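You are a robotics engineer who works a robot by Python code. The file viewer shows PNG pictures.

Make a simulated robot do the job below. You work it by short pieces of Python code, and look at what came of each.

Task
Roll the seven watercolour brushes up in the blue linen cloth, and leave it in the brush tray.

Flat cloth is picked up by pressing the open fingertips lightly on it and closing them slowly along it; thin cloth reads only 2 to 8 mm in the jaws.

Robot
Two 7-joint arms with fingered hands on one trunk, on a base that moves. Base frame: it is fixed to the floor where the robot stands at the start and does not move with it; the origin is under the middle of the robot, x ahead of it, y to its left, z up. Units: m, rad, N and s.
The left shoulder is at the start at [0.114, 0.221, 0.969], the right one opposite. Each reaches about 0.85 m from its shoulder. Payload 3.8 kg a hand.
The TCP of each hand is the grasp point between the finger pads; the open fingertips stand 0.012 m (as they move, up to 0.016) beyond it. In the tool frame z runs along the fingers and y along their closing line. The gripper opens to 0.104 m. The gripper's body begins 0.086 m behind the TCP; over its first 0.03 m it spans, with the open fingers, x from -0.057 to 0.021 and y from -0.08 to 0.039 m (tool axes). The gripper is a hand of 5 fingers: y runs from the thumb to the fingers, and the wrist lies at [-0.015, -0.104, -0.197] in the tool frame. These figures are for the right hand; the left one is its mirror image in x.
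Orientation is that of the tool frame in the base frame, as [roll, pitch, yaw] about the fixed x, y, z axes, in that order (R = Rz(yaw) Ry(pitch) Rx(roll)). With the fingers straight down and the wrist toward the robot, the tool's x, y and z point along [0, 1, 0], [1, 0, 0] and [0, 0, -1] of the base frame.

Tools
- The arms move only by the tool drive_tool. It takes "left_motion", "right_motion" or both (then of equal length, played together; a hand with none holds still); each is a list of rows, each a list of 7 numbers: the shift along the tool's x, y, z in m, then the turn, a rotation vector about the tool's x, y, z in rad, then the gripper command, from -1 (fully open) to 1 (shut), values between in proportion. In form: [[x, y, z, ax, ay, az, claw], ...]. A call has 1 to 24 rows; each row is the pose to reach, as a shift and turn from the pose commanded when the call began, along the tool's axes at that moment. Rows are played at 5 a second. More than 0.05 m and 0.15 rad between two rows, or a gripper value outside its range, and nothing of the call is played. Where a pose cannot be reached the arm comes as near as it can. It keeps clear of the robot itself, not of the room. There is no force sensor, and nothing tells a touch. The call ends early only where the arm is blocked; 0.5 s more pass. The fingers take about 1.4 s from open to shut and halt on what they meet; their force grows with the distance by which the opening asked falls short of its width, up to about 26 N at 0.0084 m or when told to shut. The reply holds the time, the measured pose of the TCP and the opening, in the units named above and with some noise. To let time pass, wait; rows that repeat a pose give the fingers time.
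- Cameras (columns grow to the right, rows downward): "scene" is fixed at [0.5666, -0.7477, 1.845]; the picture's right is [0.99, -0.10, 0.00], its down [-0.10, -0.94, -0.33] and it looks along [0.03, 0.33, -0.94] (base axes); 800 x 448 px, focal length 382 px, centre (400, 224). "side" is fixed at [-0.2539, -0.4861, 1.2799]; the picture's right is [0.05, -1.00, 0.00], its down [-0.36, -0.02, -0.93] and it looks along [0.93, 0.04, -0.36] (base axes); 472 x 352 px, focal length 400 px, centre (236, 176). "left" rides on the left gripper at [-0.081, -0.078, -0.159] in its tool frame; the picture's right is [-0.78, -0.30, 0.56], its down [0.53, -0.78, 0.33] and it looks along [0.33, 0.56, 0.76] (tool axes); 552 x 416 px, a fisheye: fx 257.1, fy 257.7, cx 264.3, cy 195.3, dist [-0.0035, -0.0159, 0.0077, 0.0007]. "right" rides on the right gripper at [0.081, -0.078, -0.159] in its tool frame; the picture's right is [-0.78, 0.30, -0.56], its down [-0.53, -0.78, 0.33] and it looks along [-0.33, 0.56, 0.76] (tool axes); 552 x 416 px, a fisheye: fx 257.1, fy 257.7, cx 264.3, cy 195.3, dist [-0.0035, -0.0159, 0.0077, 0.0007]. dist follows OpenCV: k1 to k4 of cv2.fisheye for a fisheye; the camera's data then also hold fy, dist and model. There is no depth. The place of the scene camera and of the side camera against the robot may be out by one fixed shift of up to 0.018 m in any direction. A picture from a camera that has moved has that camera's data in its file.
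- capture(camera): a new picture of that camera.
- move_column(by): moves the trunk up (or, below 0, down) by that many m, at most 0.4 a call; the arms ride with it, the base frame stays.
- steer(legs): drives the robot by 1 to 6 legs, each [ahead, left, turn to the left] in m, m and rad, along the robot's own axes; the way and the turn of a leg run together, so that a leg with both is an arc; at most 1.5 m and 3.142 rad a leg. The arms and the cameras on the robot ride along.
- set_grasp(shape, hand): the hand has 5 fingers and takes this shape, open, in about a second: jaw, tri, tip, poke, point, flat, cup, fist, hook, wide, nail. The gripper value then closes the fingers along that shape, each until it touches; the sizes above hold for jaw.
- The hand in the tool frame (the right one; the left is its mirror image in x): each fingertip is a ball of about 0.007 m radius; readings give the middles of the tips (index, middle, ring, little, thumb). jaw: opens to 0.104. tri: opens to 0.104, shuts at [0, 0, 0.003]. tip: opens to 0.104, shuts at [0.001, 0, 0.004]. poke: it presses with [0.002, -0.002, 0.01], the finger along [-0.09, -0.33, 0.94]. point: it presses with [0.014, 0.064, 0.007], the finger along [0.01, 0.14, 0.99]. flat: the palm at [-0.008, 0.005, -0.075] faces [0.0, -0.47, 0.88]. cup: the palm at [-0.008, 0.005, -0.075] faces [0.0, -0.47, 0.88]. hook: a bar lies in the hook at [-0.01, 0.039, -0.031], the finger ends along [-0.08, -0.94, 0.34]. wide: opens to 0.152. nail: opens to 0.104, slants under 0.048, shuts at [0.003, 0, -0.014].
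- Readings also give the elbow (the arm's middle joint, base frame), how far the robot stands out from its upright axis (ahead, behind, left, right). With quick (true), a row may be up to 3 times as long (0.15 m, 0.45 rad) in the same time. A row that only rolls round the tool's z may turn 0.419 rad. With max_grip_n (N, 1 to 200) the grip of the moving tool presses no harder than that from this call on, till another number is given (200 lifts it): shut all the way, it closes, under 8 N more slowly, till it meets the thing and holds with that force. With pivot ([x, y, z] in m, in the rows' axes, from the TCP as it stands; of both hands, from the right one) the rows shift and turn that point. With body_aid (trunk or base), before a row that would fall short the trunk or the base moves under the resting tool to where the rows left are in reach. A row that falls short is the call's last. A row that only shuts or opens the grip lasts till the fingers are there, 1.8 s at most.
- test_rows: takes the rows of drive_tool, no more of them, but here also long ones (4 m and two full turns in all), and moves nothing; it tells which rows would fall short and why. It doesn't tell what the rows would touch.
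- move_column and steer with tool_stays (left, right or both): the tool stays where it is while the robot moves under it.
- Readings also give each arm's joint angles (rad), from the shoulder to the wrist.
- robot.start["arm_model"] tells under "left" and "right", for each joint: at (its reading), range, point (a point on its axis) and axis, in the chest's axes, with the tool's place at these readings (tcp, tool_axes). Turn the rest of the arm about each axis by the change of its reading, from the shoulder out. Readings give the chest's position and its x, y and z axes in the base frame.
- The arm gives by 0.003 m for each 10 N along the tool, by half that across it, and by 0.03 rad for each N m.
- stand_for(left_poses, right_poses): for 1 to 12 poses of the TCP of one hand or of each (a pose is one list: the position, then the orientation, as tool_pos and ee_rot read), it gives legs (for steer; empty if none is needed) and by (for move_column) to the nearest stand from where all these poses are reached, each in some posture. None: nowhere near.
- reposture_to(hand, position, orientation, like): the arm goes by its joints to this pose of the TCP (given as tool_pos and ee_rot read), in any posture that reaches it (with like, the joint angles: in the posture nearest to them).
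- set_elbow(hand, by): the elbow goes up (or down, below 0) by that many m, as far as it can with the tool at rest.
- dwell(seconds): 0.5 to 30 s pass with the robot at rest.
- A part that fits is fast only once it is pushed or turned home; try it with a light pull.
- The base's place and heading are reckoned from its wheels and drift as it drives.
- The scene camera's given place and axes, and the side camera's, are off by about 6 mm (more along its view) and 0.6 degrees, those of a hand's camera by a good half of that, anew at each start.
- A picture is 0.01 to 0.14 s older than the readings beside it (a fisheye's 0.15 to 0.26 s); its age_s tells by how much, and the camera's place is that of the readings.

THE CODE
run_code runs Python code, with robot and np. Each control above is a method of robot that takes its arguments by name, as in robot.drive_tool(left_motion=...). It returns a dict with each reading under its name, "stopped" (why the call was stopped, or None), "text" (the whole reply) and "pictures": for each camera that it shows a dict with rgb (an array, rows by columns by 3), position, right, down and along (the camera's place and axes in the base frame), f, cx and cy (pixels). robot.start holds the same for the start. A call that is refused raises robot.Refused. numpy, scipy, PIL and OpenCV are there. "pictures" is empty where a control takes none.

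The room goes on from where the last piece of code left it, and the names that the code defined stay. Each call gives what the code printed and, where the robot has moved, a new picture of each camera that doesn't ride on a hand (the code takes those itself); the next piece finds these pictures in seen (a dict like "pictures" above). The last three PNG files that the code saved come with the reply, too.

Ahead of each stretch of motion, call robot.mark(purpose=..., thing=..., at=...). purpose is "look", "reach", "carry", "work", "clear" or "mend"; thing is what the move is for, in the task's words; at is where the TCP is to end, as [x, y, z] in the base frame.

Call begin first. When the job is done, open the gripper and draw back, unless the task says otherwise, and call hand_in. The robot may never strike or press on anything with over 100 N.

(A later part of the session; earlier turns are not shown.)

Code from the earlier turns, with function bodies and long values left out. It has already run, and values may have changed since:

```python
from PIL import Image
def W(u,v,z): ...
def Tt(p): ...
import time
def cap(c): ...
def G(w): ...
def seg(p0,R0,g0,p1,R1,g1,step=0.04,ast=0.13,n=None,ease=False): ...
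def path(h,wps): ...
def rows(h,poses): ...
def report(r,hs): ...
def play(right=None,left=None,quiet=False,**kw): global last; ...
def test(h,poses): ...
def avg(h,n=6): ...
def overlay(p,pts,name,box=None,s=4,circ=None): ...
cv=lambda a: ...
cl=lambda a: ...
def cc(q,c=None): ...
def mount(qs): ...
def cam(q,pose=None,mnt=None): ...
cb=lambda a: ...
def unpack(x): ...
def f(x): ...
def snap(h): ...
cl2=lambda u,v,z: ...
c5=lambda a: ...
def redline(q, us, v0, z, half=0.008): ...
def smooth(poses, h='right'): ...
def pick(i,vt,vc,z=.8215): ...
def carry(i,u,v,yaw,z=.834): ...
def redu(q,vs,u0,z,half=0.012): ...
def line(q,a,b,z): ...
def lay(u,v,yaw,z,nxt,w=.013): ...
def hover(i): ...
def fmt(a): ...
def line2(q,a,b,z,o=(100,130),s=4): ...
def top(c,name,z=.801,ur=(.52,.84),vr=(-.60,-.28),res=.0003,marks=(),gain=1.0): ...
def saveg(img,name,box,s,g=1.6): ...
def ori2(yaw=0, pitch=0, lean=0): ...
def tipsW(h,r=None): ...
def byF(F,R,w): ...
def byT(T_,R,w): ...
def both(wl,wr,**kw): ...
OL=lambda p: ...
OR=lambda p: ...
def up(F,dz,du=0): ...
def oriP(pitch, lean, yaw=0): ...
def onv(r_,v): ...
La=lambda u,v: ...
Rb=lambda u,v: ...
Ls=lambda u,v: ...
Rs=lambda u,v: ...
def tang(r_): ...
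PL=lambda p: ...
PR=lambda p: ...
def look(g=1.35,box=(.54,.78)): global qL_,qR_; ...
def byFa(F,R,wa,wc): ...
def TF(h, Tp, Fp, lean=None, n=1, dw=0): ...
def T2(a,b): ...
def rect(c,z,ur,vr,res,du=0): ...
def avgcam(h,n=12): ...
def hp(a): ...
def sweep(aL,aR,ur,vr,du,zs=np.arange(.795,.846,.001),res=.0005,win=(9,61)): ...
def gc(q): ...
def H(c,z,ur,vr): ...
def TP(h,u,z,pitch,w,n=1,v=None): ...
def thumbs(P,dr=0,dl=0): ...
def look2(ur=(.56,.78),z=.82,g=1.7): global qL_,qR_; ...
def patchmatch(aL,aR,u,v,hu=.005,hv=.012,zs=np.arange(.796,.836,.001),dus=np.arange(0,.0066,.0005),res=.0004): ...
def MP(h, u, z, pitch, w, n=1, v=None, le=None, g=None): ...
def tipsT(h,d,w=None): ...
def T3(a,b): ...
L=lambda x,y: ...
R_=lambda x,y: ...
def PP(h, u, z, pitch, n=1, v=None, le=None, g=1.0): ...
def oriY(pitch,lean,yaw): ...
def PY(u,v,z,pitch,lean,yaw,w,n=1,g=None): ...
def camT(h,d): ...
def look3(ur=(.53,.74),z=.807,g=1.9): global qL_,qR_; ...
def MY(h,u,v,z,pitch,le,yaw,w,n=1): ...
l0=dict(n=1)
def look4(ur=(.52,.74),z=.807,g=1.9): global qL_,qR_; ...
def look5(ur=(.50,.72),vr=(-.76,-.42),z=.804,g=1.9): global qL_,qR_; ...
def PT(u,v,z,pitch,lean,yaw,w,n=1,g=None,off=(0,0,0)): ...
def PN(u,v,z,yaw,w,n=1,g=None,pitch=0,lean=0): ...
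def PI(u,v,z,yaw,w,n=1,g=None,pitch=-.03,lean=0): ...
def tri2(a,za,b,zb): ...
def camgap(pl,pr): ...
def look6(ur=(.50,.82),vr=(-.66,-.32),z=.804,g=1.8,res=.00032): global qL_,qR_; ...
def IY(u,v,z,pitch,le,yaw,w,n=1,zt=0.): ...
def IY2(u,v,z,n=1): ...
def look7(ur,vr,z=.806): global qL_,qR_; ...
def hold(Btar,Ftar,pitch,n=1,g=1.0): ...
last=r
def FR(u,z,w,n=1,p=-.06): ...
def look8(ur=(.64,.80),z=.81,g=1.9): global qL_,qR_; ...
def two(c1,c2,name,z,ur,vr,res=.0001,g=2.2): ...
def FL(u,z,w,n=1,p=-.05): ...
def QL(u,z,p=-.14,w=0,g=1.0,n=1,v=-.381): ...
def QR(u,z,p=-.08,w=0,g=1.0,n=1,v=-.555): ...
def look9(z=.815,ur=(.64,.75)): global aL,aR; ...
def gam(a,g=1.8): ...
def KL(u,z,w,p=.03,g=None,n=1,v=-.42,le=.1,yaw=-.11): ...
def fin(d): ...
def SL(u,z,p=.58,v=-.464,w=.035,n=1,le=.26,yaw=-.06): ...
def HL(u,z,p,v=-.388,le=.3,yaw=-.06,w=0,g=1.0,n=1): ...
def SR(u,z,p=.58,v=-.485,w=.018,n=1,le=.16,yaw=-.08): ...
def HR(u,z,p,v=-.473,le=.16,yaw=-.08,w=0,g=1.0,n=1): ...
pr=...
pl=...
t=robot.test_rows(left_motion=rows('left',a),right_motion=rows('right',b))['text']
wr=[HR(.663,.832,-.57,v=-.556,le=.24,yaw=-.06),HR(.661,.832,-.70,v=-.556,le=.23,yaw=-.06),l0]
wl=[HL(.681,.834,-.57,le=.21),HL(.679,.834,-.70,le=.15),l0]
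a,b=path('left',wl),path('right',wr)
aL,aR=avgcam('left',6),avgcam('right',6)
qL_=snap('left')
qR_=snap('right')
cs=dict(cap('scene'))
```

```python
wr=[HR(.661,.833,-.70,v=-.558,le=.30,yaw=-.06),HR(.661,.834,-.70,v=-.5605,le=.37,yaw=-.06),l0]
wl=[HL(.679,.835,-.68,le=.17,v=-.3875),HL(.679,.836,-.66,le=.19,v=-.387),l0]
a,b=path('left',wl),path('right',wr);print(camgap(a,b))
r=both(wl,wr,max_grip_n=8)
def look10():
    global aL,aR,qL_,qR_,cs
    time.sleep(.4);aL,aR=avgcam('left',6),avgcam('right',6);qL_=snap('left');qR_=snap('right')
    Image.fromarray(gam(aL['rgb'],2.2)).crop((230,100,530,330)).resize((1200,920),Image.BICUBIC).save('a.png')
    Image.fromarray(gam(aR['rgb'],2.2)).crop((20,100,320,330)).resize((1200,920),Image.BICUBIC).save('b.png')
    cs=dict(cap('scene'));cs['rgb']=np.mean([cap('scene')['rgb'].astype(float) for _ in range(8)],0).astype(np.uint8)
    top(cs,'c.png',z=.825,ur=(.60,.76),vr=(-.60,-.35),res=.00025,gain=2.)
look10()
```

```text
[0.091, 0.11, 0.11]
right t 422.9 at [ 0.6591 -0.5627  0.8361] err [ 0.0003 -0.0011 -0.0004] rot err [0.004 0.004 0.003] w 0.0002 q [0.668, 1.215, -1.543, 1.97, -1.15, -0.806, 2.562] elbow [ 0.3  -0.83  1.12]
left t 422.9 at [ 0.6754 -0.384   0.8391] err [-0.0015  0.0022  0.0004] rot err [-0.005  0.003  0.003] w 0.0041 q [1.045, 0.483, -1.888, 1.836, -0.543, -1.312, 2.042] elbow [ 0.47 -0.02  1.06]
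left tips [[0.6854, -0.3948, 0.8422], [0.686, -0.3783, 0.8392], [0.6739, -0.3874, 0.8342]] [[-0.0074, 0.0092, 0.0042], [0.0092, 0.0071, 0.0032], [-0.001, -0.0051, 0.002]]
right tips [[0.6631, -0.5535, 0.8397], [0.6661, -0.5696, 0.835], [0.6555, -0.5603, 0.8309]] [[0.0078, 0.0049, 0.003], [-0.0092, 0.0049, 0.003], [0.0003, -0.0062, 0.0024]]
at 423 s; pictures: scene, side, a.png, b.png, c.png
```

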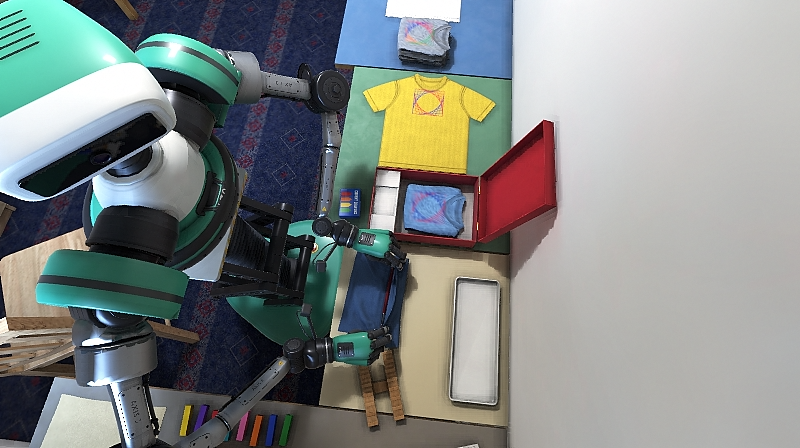

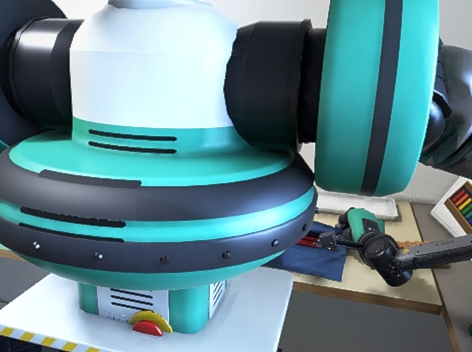

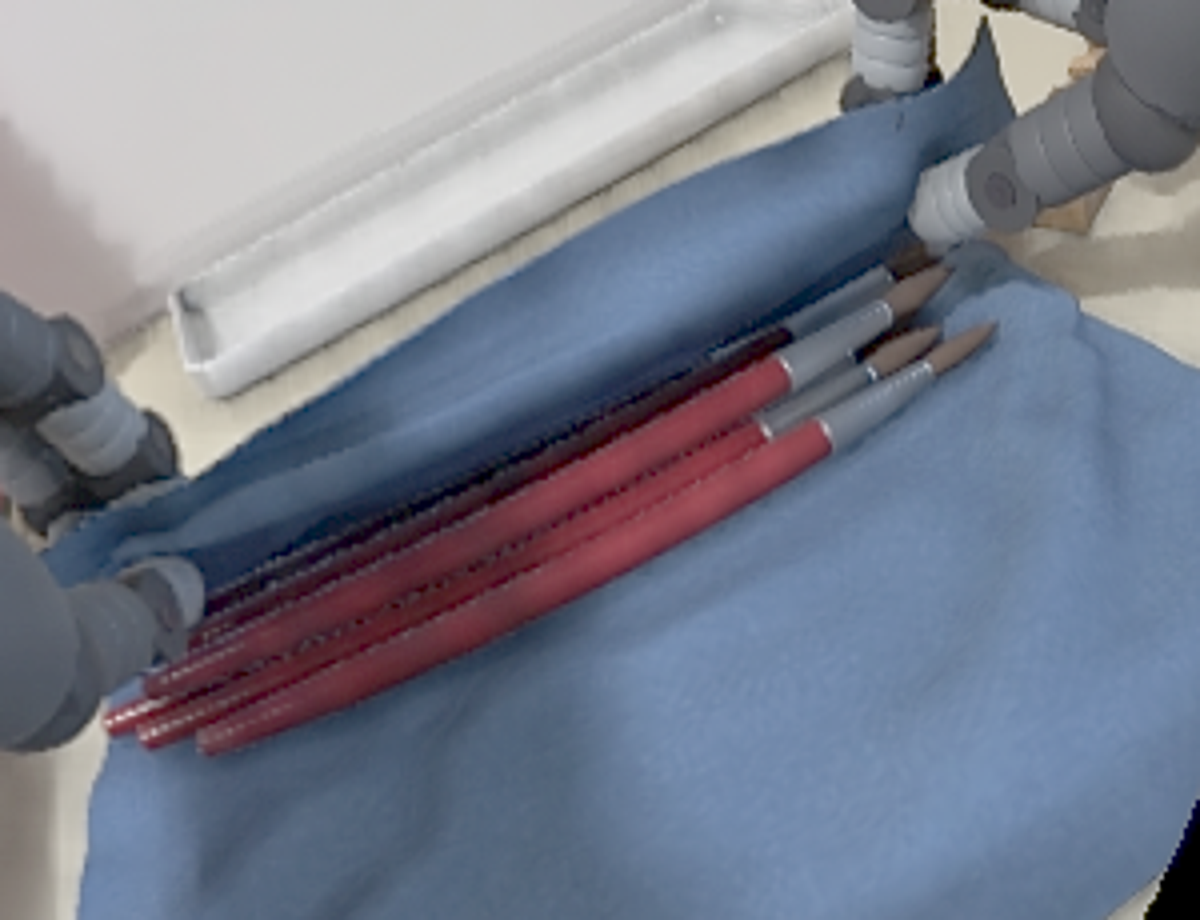

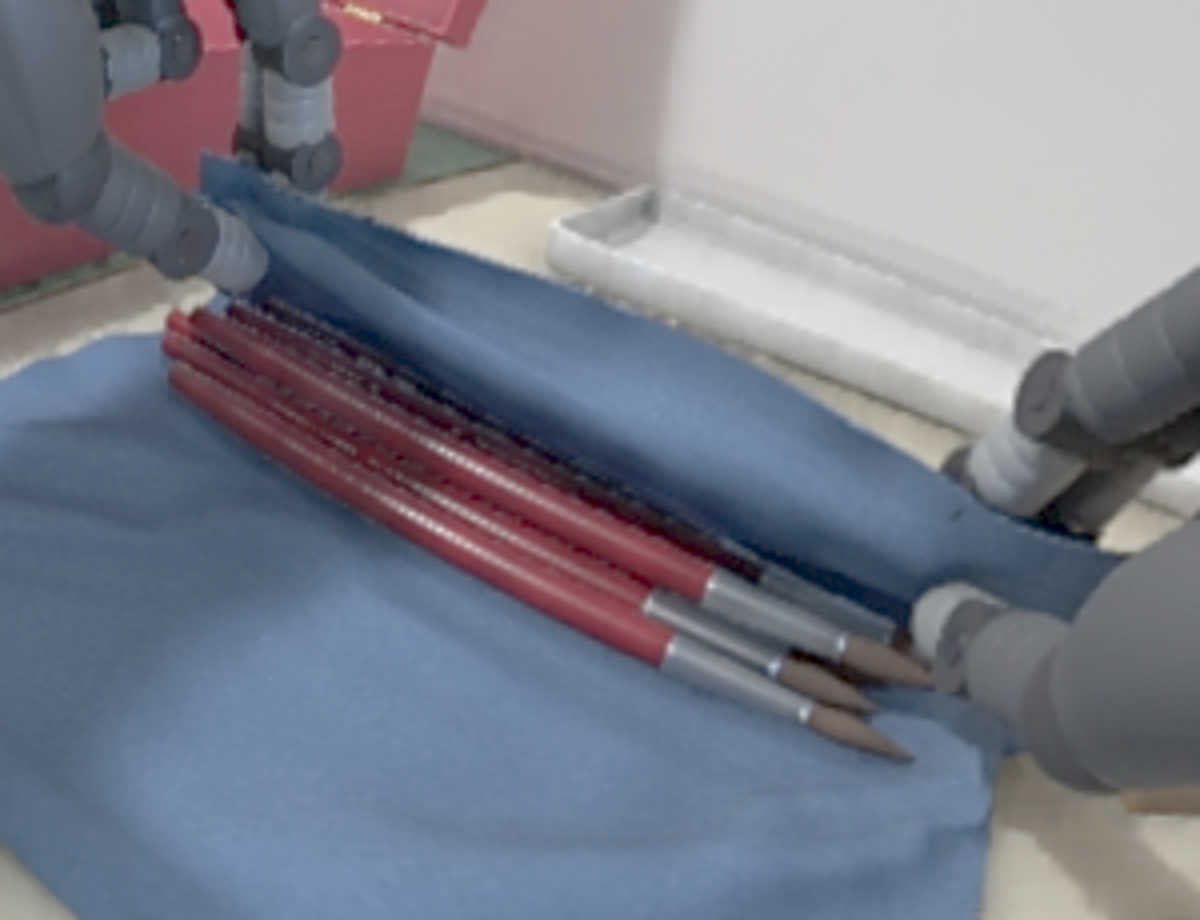

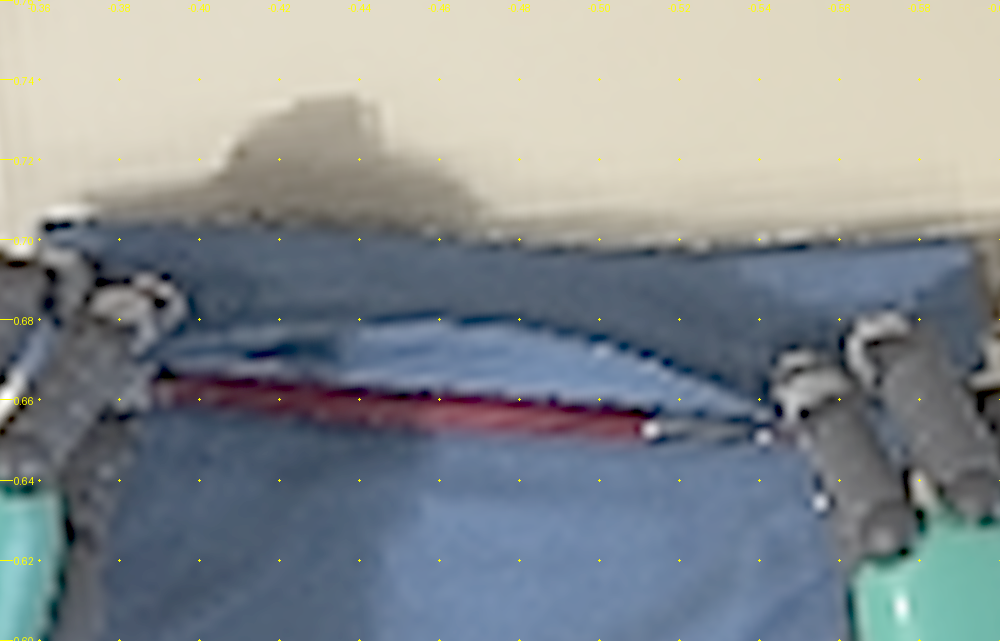

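```python
wr=[HR(.661,.834,-.70,v=-.563,le=.40,yaw=-.06),l0]
wl=[HL(.678,.836,-.66,le=.21,v=-.3855),l0]
r=both(wl,wr,max_grip_n=8)
look10()
```

```text
right t 423.8 at [ 0.6597 -0.5635  0.8357] err [ 0.0009  0.0007 -0.0008] rot err [-0.002 -0.003  0.001] w 0.0001 q [0.667, 1.222, -1.543, 1.955, -1.203, -0.792, 2.627] elbow [ 0.3  -0.84  1.12]
left t 423.8 at [ 0.6735 -0.384   0.8379] err [-0.0025  0.0007 -0.0008] rot err [ 0.001  0.001 -0.002] w 0.0041 q [1.044, 0.497, -1.888, 1.843, -0.55, -1.295, 2.061] elbow [ 0.46 -0.02  1.06]
left tips [[0.6843, -0.3933, 0.8423], [0.6851, -0.3769, 0.8391], [0.6729, -0.3859, 0.8342]] [[-0.0074, 0.0092, 0.0042], [0.0092, 0.0071, 0.0032], [-0.001, -0.0051, 0.002]]
right tips [[0.6635, -0.5553, 0.8393], [0.6662, -0.572, 0.8348], [0.6555, -0.5628, 0.8309]] [[0.0083, 0.005, 0.004], [-0.0092, 0.0049, 0.003], [0.0003, -0.0062, 0.0024]]
at 424 s; pictures: scene, side, a.png, b.png, c.png
```

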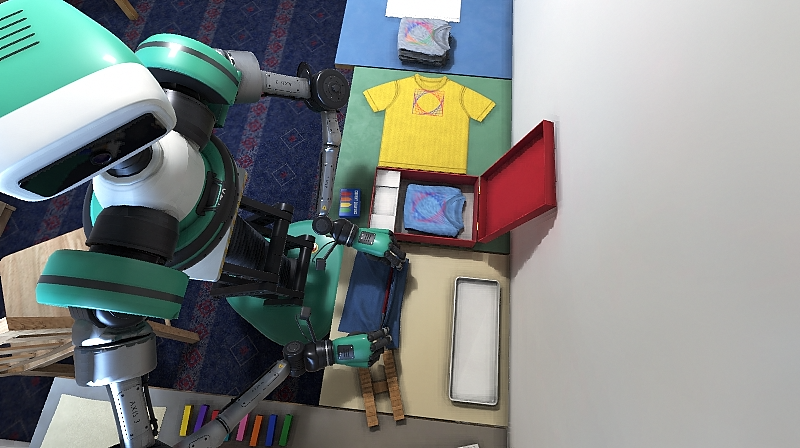

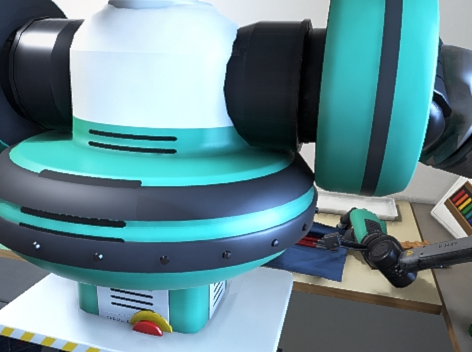

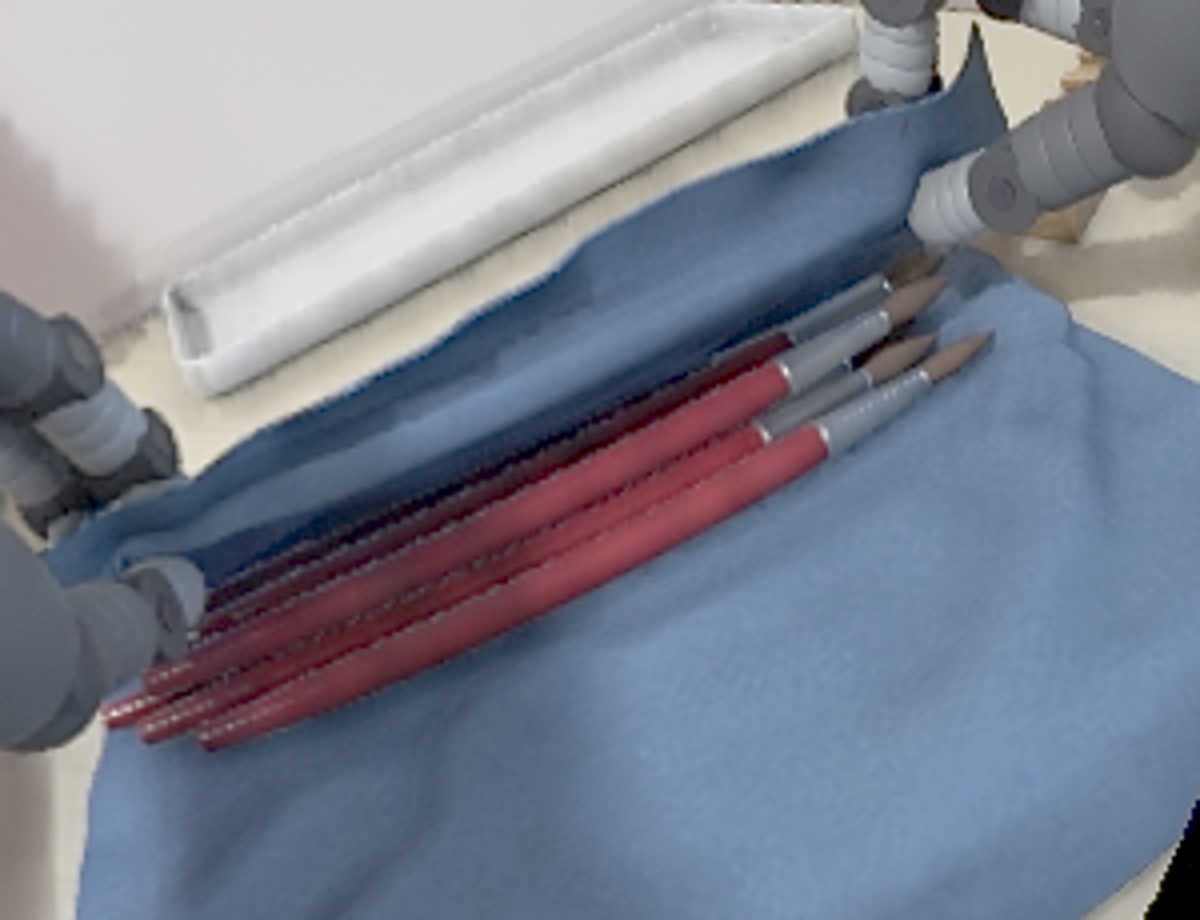

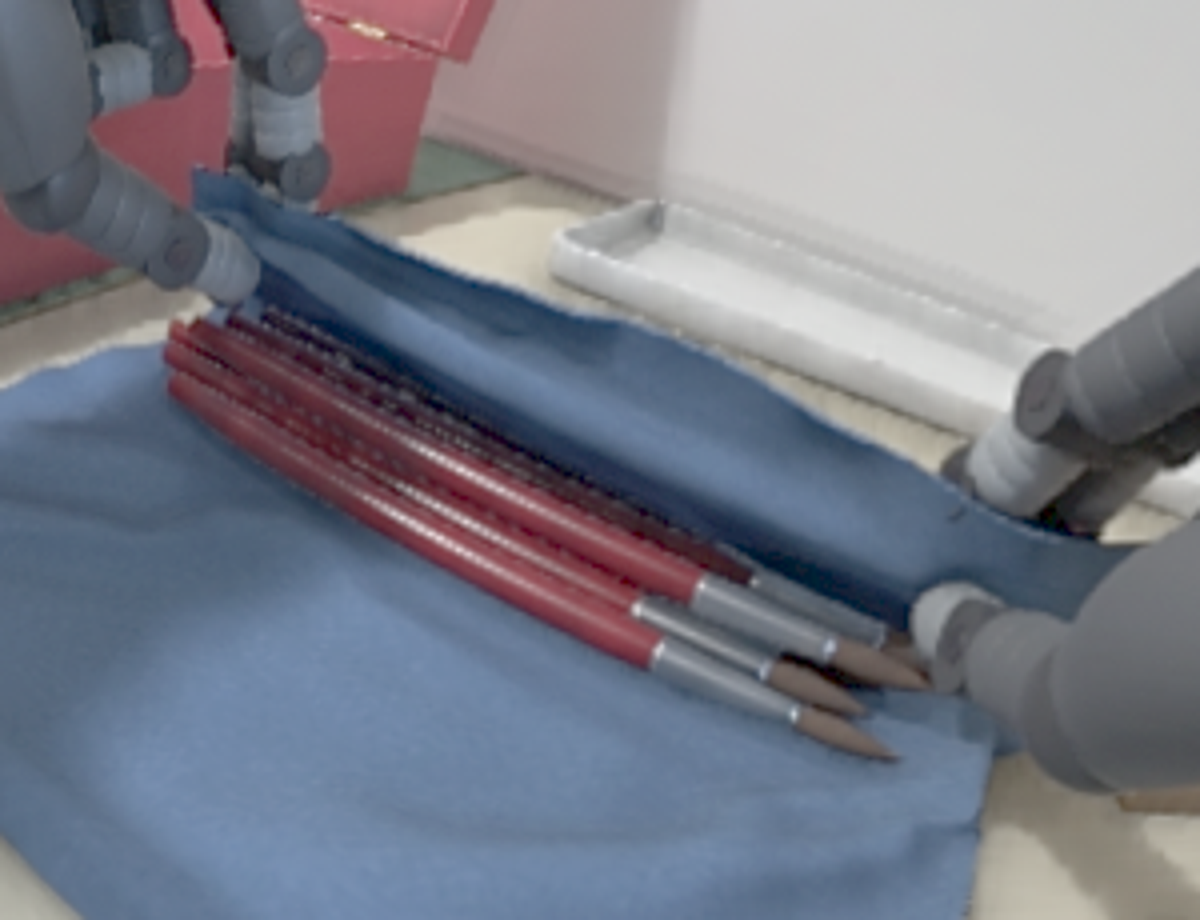

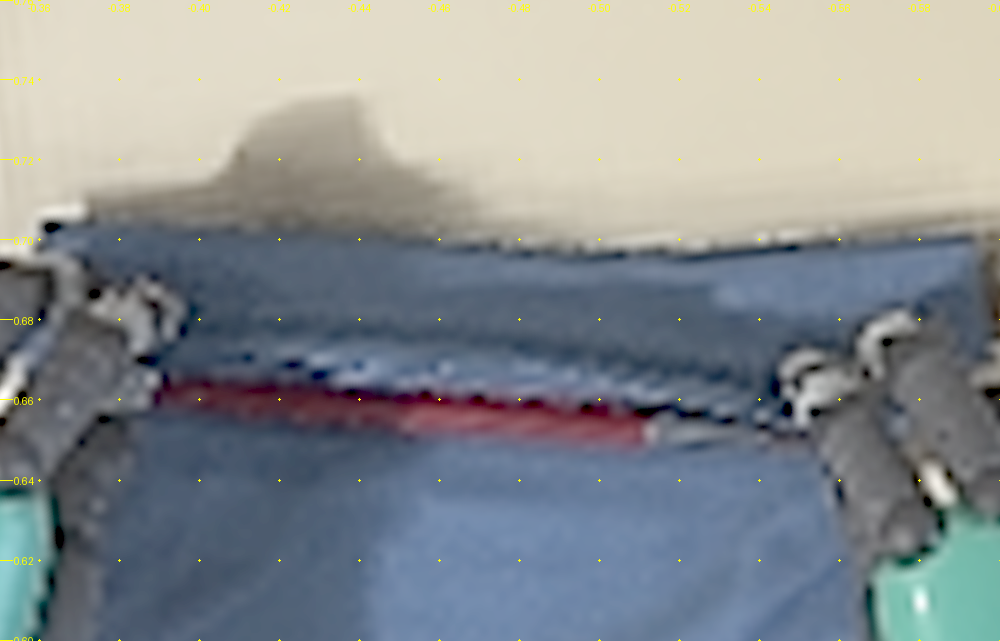

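```python
print([j['range'] for j in robot.start['arm_model']['left']['joints']] if 'joints' in robot.start['arm_model']['left'] else robot.start['arm_model']['left'].keys())
wr=[HR(.660,.835,-.82,v=-.563,le=.36,yaw=-.06),HR(.659,.836,-.94,v=-.563,le=.32,yaw=-.06),HR(.658,.837,-1.06,v=-.563,le=.28,yaw=-.06)]
wl=[HL(.677,.837,-.79,le=.17,v=-.3855),HL(.676,.838,-.91,le=.13,v=-.3855),HL(.675,.839,-1.03,le=.10,v=-.3855)]
a,b=path('left',wl),path('right',wr);print(camgap(a,b))
print(robot.test_rows(left_motion=rows('left',a),right_motion=rows('right',b))['text'][:900])
for h,d in (('left',wl[-1]),('right',wr[-1])):
    s=1 if h=='left' else -1
    for nm,x in (('wrist',[s*.015,-.104,-.197]),('cam',[-s*.081,-.078,-.159]),('outer low',[s*.057,-.08,-.1]),('outer hi',[s*.058,.02,-.07]),('inner low',[-s*.021,-.08,-.086])):
        print(h,nm,Tt(d['p']+d['R']@np.array(x)).round(3))
```

```text
dict_keys(['at', 'range', 'point', 'axis', 'slides', 'tcp', 'tool_axes'])
[0.108, 0.094, 0.082]
every row is in reach
left fingertips at the last pose, as now bent (base frame): [[0.583, -0.524, 0.847], [0.587, -0.507, 0.845], [0.532, -0.469, 0.869], [0.533, -0.456, 0.871], [0.577, -0.515, 0.836]]
right fingertips at the last pose, as now bent (base frame): [[0.53, -0.68, 0.842], [0.529, -0.696, 0.84], [0.465, -0.714, 0.862], [0.459, -0.726, 0.861], [0.523, -0.686, 0.833]]
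left wrist [ 0.454 -0.337  0.852]
left cam [ 0.486 -0.439  0.86 ]
left outer low [ 0.555 -0.311  0.821]
left outer hi [ 0.632 -0.318  0.891]
left inner low [ 0.555 -0.39   0.817]
right wrist [ 0.439 -0.62   0.838]
right cam [ 0.466 -0.518  0.856]
right outer low [ 0.541 -0.64   0.808]
right outer hi [ 0.616 -0.637  0.881]
right inner low [ 0.539 -0.56   0.812]
at 424 s; pictures: scene, side
```

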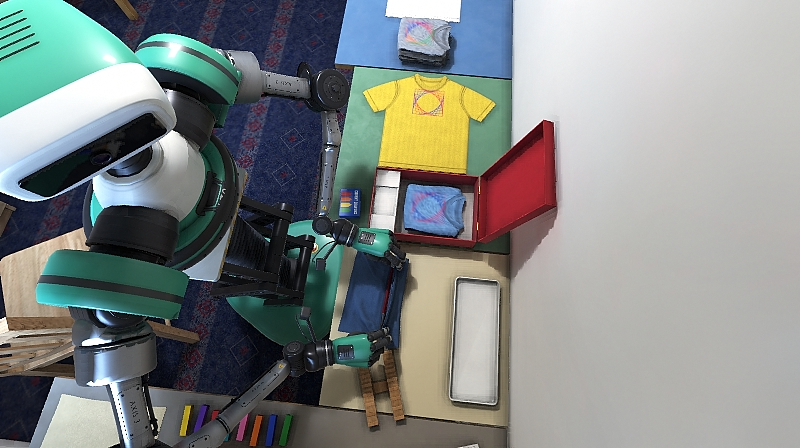

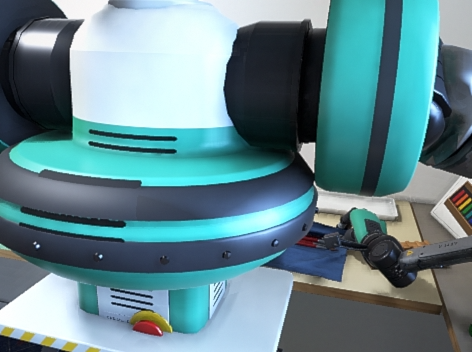

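```python
wr=[HR(.660,.835,-.82,v=-.5635,le=.39,yaw=-.06),HR(.659,.836,-.95,v=-.564,le=.38,yaw=-.06),l0]
wl=[HL(.677,.837,-.80,le=.20,v=-.3853),HL(.676,.838,-.94,le=.19,v=-.385),l0]
a,b=path('left',wl),path('right',wr);print(camgap(a,b))
t=robot.test_rows(left_motion=rows('left',a),right_motion=rows('right',b))['text'];print(t[:100])
if t.startswith('every'):
    r=both(wl,wr,max_grip_n=8)
    look10()
```

```text
[0.119, 0.116, 0.116]
every row is in reach
left fingertips at the last pose, as now bent (base frame): [[0.585, -0.524, 0
right t 424.8 at [ 0.6564 -0.5652  0.8382] err [ 0.0001 -0.      0.0003] rot err [ 0.     0.001 -0.001] w 0.0001 q [0.592, 1.131, -1.562, 1.822, -1.485, -1.04, 2.724] elbow [ 0.31 -0.82  1.09]
left t 424.8 at [ 0.672  -0.3849  0.8404] err [-0.0013 -0.0007  0.0004] rot err [-0.001  0.006  0.003] w 0.004 q [0.972, 0.421, -1.974, 1.695, -0.881, -1.454, 2.171] elbow [ 0.45 -0.04  1.04]
left tips [[0.6804, -0.3927, 0.8458], [0.6819, -0.3762, 0.8429], [0.6718, -0.3867, 0.8348]] [[-0.0074, 0.0092, 0.0042], [0.0092, 0.0071, 0.0032], [-0.0022, -0.005, 0.0025]]
right tips [[0.6604, -0.5559, 0.8418], [0.6637, -0.573, 0.8383], [0.654, -0.564, 0.8322]] [[0.0086, 0.0052, 0.0041], [-0.0092, 0.0049, 0.003], [0.0004, -0.006, 0.0017]]
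at 425 s; pictures: scene, side, a.png, b.png, c.png
```

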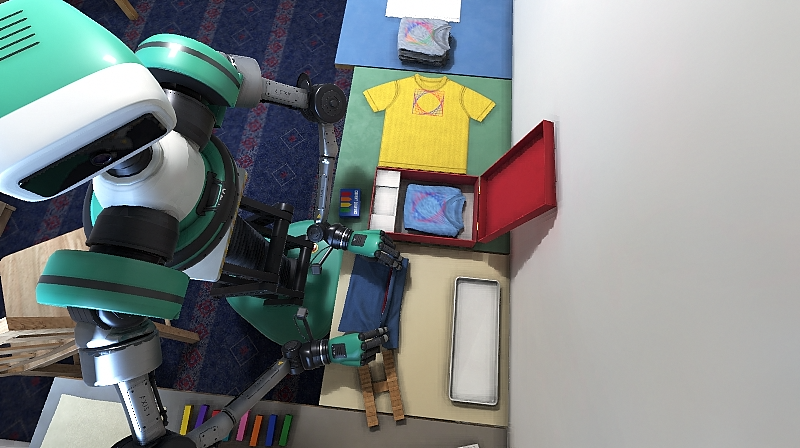

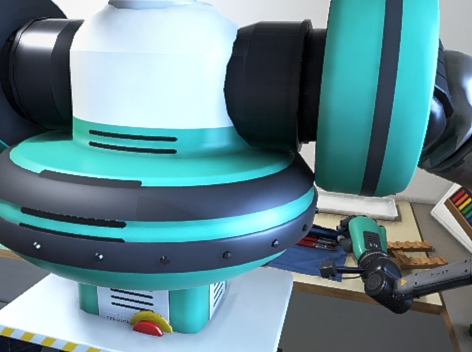

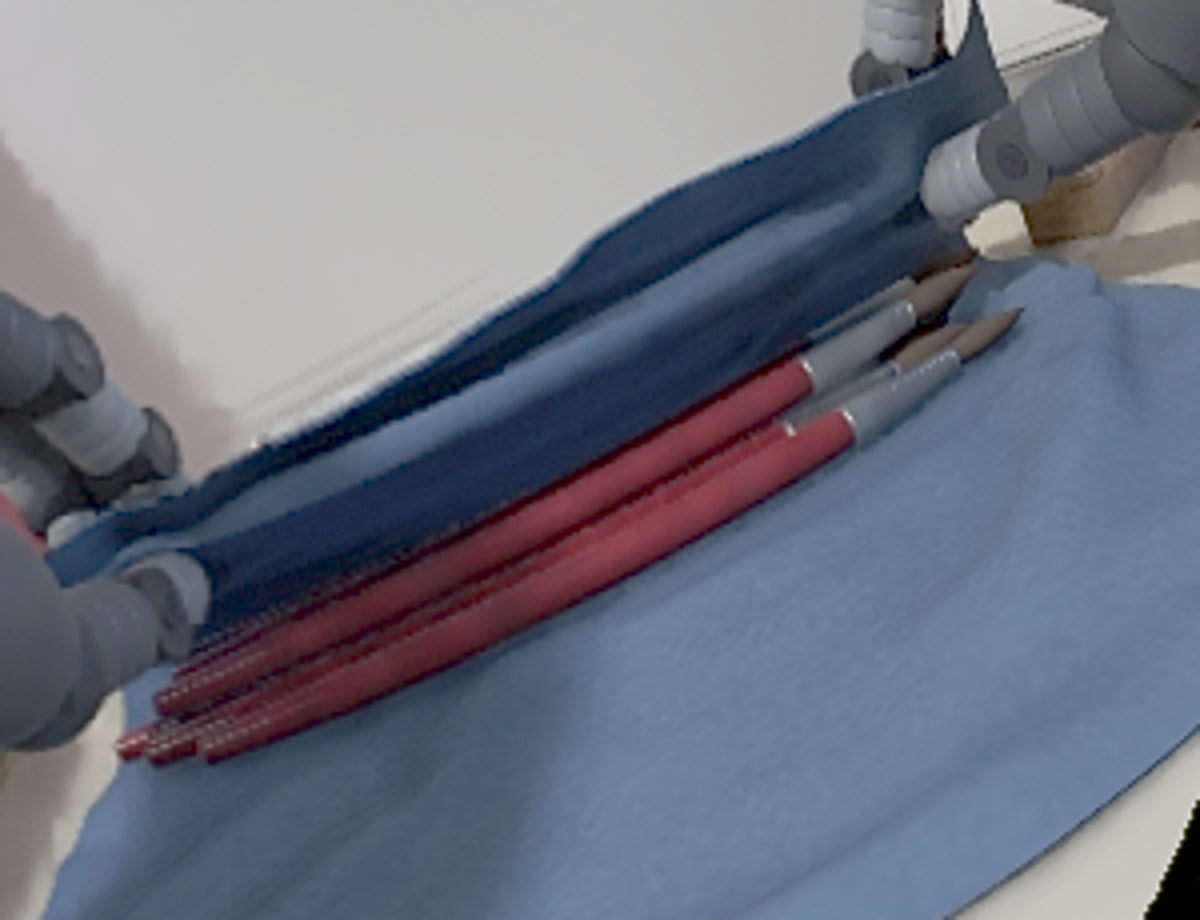

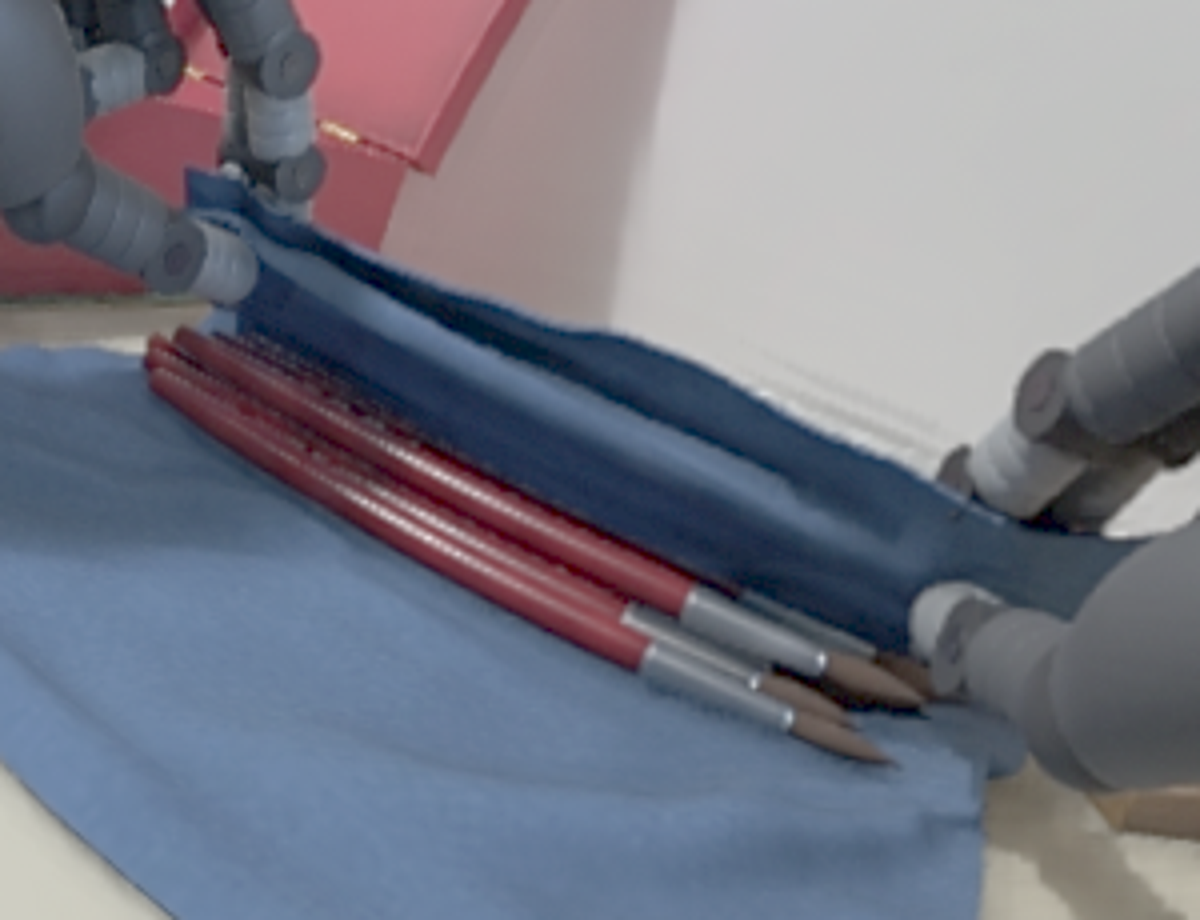

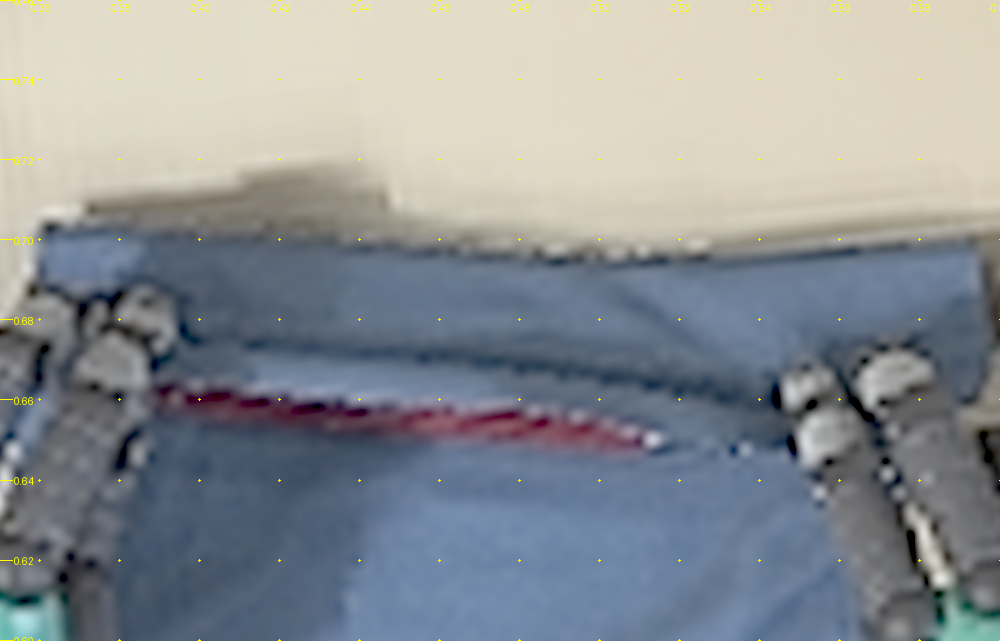

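```python
robot.mark(purpose='clear',thing='blue linen cloth',at=W(.62,-.56,.835).tolist())
def TY(h,u,v,z,p,le,yaw,w,n=1):
    s=1 if h=='left' else -1
    R=oriY(p,-s*le,yaw);return dict(p=W(u,v,z)-R@np.array([0,-(w/2+.007),.0025]),R=R,g=G(w),n=n)
seq=[(.670,.834,-.94,.007,0),(.666,.833,-.92,.007,.05),(.659,.831,-.86,.007,.2),(.651,.829,-.76,.007,.4),(.642,.827,-.64,.011,.6),(.631,.826,-.51,.015,.8),(.620,.826,-.38,.02,1)]
wl=[TY('left',u,-.386,z,p,.19-.02*f,-.06,w) for u,z,p,w,f in seq]+[l0]
wr=[TY('right',u-.017,-.5635+.004*f,z-.002,p,.38-.12*f,-.06,w) for u,z,p,w,f in seq]+[l0]
a,b=path('left',wl),path('right',wr);print(camgap(a,b))
t=robot.test_rows(left_motion=rows('left',a),right_motion=rows('right',b))['text'];print(t[:100])
if t.startswith('every'):
    r=both(wl,wr,max_grip_n=8)
    look10()
```

```text
[0.114, 0.113, 0.109, 0.103, 0.097, 0.091, 0.085, 0.085]
every row is in reach
left fingertips at the last pose, as now bent (base frame): [[0.548, -0.519, 0
right t 426.9 at [ 0.6174 -0.5617  0.832 ] err [-0.0004 -0.0007 -0.0005] rot err [0.001 0.002 0.001] w 0.0187 q [0.761, 1.323, -1.56, 2.201, -0.503, -0.754, 2.066] elbow [ 0.29 -0.85  1.14]
left t 426.9 at [ 0.6338 -0.3857  0.8341] err [-0.0011  0.0008 -0.0005] rot err [-0.004 -0.003 -0.002] w 0.019 q [1.059, 0.525, -1.808, 1.99, -0.202, -1.321, 1.885] elbow [ 0.47 -0.01  1.07]
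left tips [[0.6503, -0.3971, 0.8391], [0.6535, -0.3793, 0.836], [0.6185, -0.3858, 0.8248]] [[-0.0092, 0.0166, 0.0034], [0.0091, 0.0174, 0.004], [0.0002, -0.0188, 0.003]]
right tips [[0.6342, -0.5526, 0.8378], [0.6354, -0.5701, 0.8326], [0.6021, -0.5592, 0.8233]] [[0.0088, 0.0167, 0.0034], [-0.0094, 0.0168, 0.0044], [0.0001, -0.0181, 0.0029]]
at 427 s; pictures: scene, side, a.png, b.png, c.png
```

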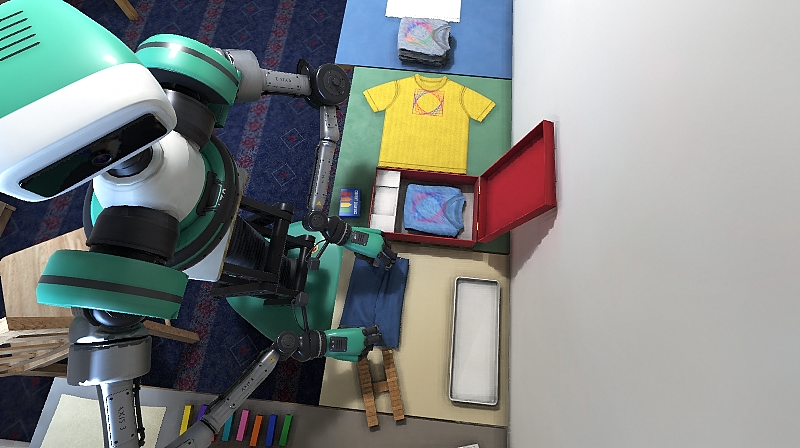

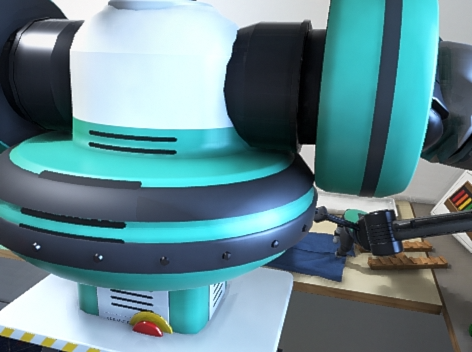

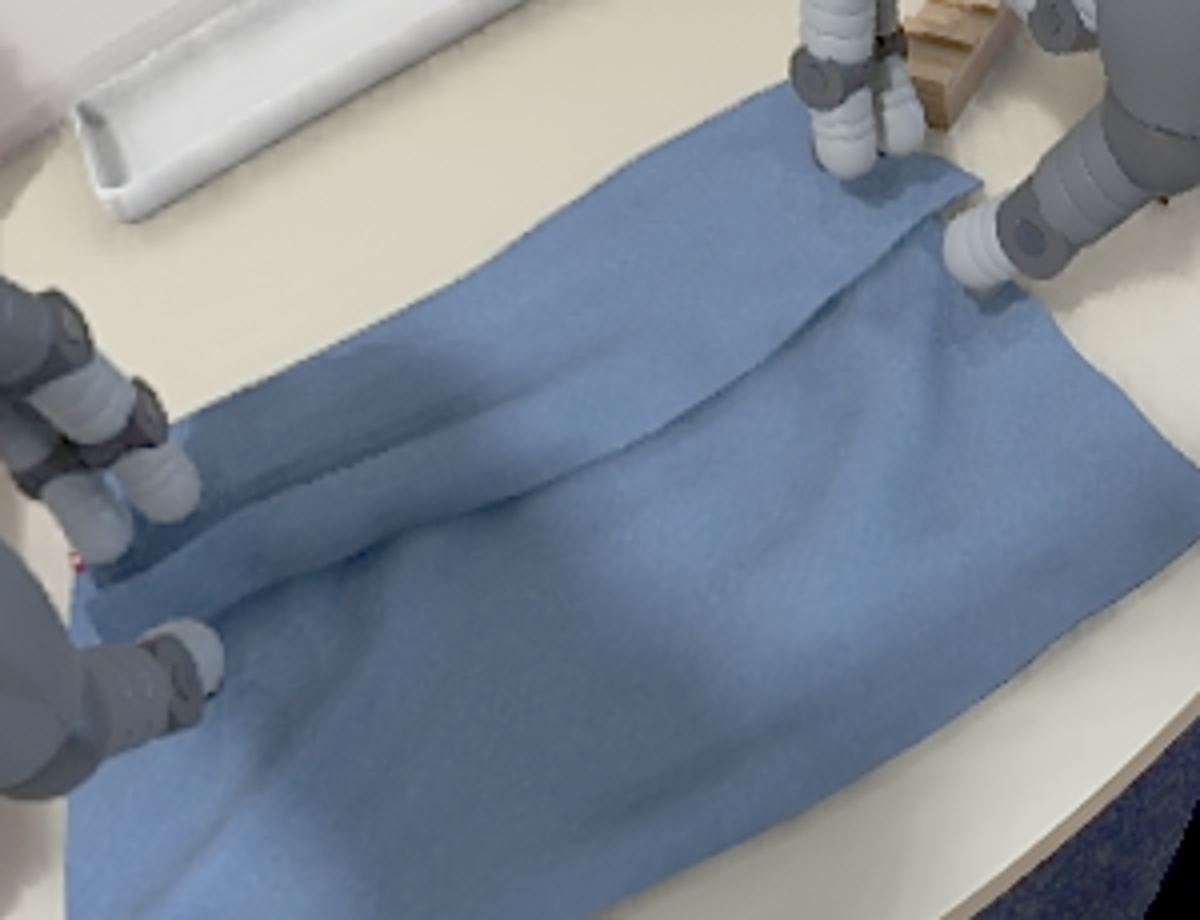

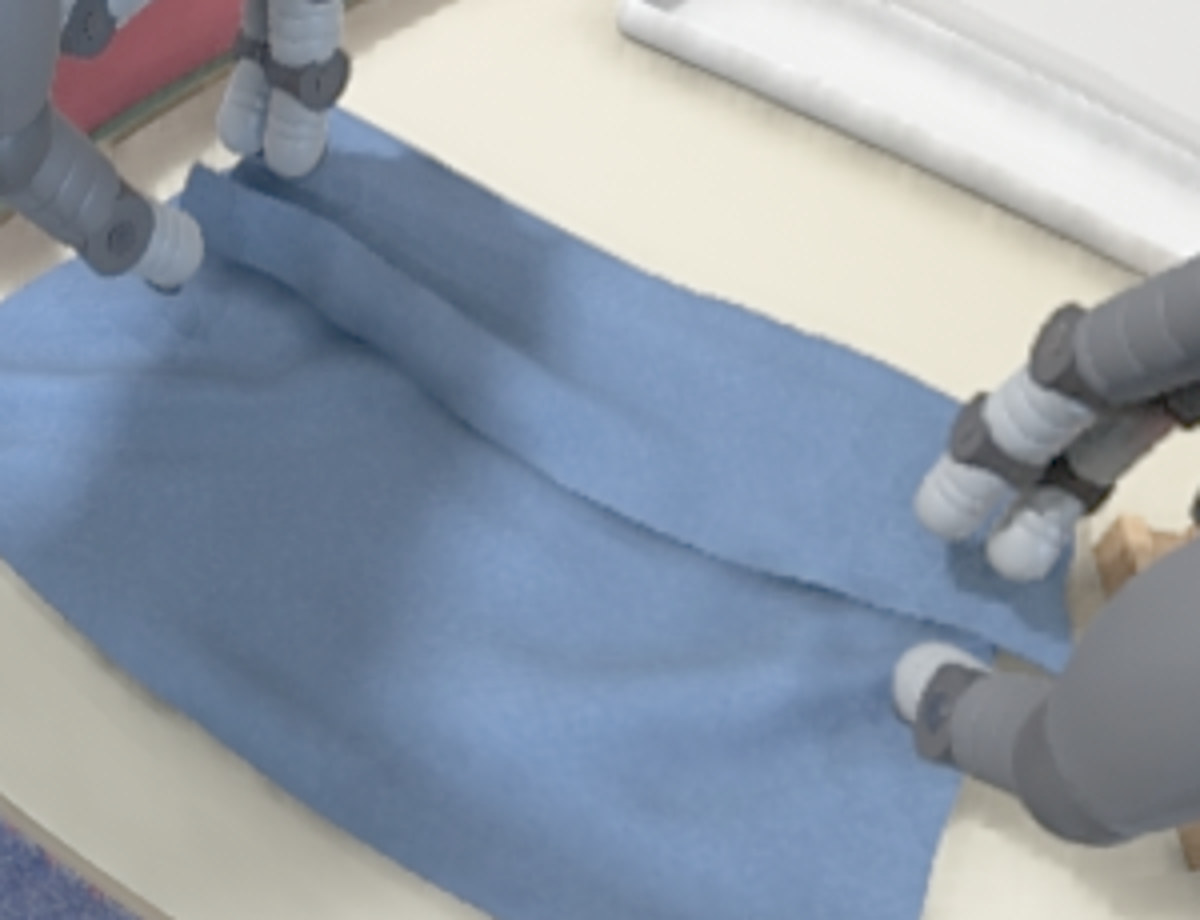

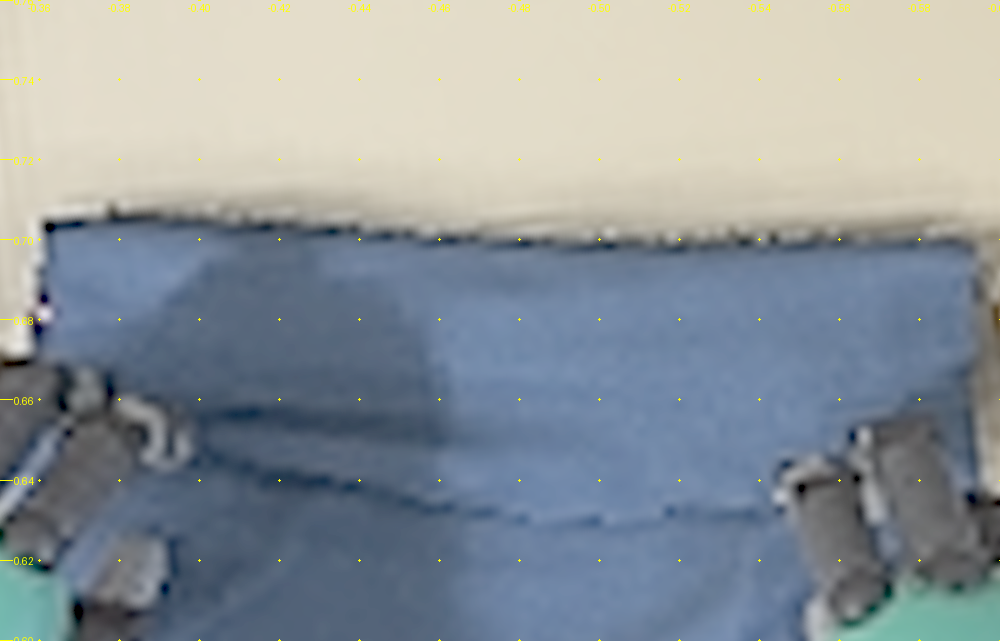

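```python
robot.mark(purpose='work',thing='tuck the hem of the blue linen cloth against the brushes',at=W(.69,-.512,.838).tolist())
wr=[TY('right',.625,-.538,.830,-.36,.24,-.06,.028),TY('right',.647,-.517,.831,-.34,.22,-.06,.035),TY('right',.657,-.512,.8285,-.34,.22,-.06,.035),TY('right',.662,-.512,.8272,-.34,.22,-.06,.035),TY('right',.668,-.512,.8275,-.34,.22,-.06,.035),TY('right',.674,-.512,.828,-.34,.22,-.06,.035),l0]
b=path('right',wr);print(camgap(path('left',[l0]),b))
t=robot.test_rows(right_motion=rows('right',b))['text'];print(t[:100])
def look11(z=.812,ur=(.60,.74)):
    global aL,aR,qL_,qR_,cs
    time.sleep(.4);aL,aR=avgcam('left',6),avgcam('right',6);qL_=snap('left');qR_=snap('right')
    top(aL,'a.png',z=z,ur=ur,vr=(-.61,-.34),res=.00023,gain=2.2)
    top(aR,'b.png',z=z,ur=ur,vr=(-.61,-.34),res=.00023,gain=2.2)
    cs=dict(cap('scene'));cs['rgb']=np.mean([cap('scene')['rgb'].astype(float) for _ in range(8)],0).astype(np.uint8)
    top(cs,'c.png',z=z,ur=(.49,.76),vr=(-.62,-.33),res=.0003,gain=2.)
    print(Tt(aL['position']),Tt(aR['position']))
if t.startswith('every') and min(camgap(path('left',[l0]),b))>.056:
    r=play(right=b);print(np.array([Tt(x) for x in tipsW('right')]).round(4))
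    look11()
```

```text
[0.063, 0.059, 0.064, 0.068, 0.073, 0.079, 0.079]
every row is in reach
right fingertips at the last pose, as now bent (base frame): [[0.594, -0.642, 
right t 428.6 at [ 0.6948 -0.5138  0.8394] err [-0.0014  0.0001  0.0009] rot err [0.002 0.005 0.004] w 0.0349 q [0.927, 1.056, -1.529, 2.025, -0.136, -0.826, 1.787] elbow [ 0.36 -0.81  1.11]
[[ 0.7204 -0.5061  0.8451]
 [ 0.7215 -0.5228  0.8415]
 [ 0.6713 -0.5486  0.8809]
 [ 0.668  -0.5604  0.8845]
 [ 0.6722 -0.5115  0.8271]]
[ 0.4963 -0.4312  0.9639] [ 0.5721 -0.4609  0.9758]
at 429 s; pictures: scene, side, a.png, b.png, c.png
```

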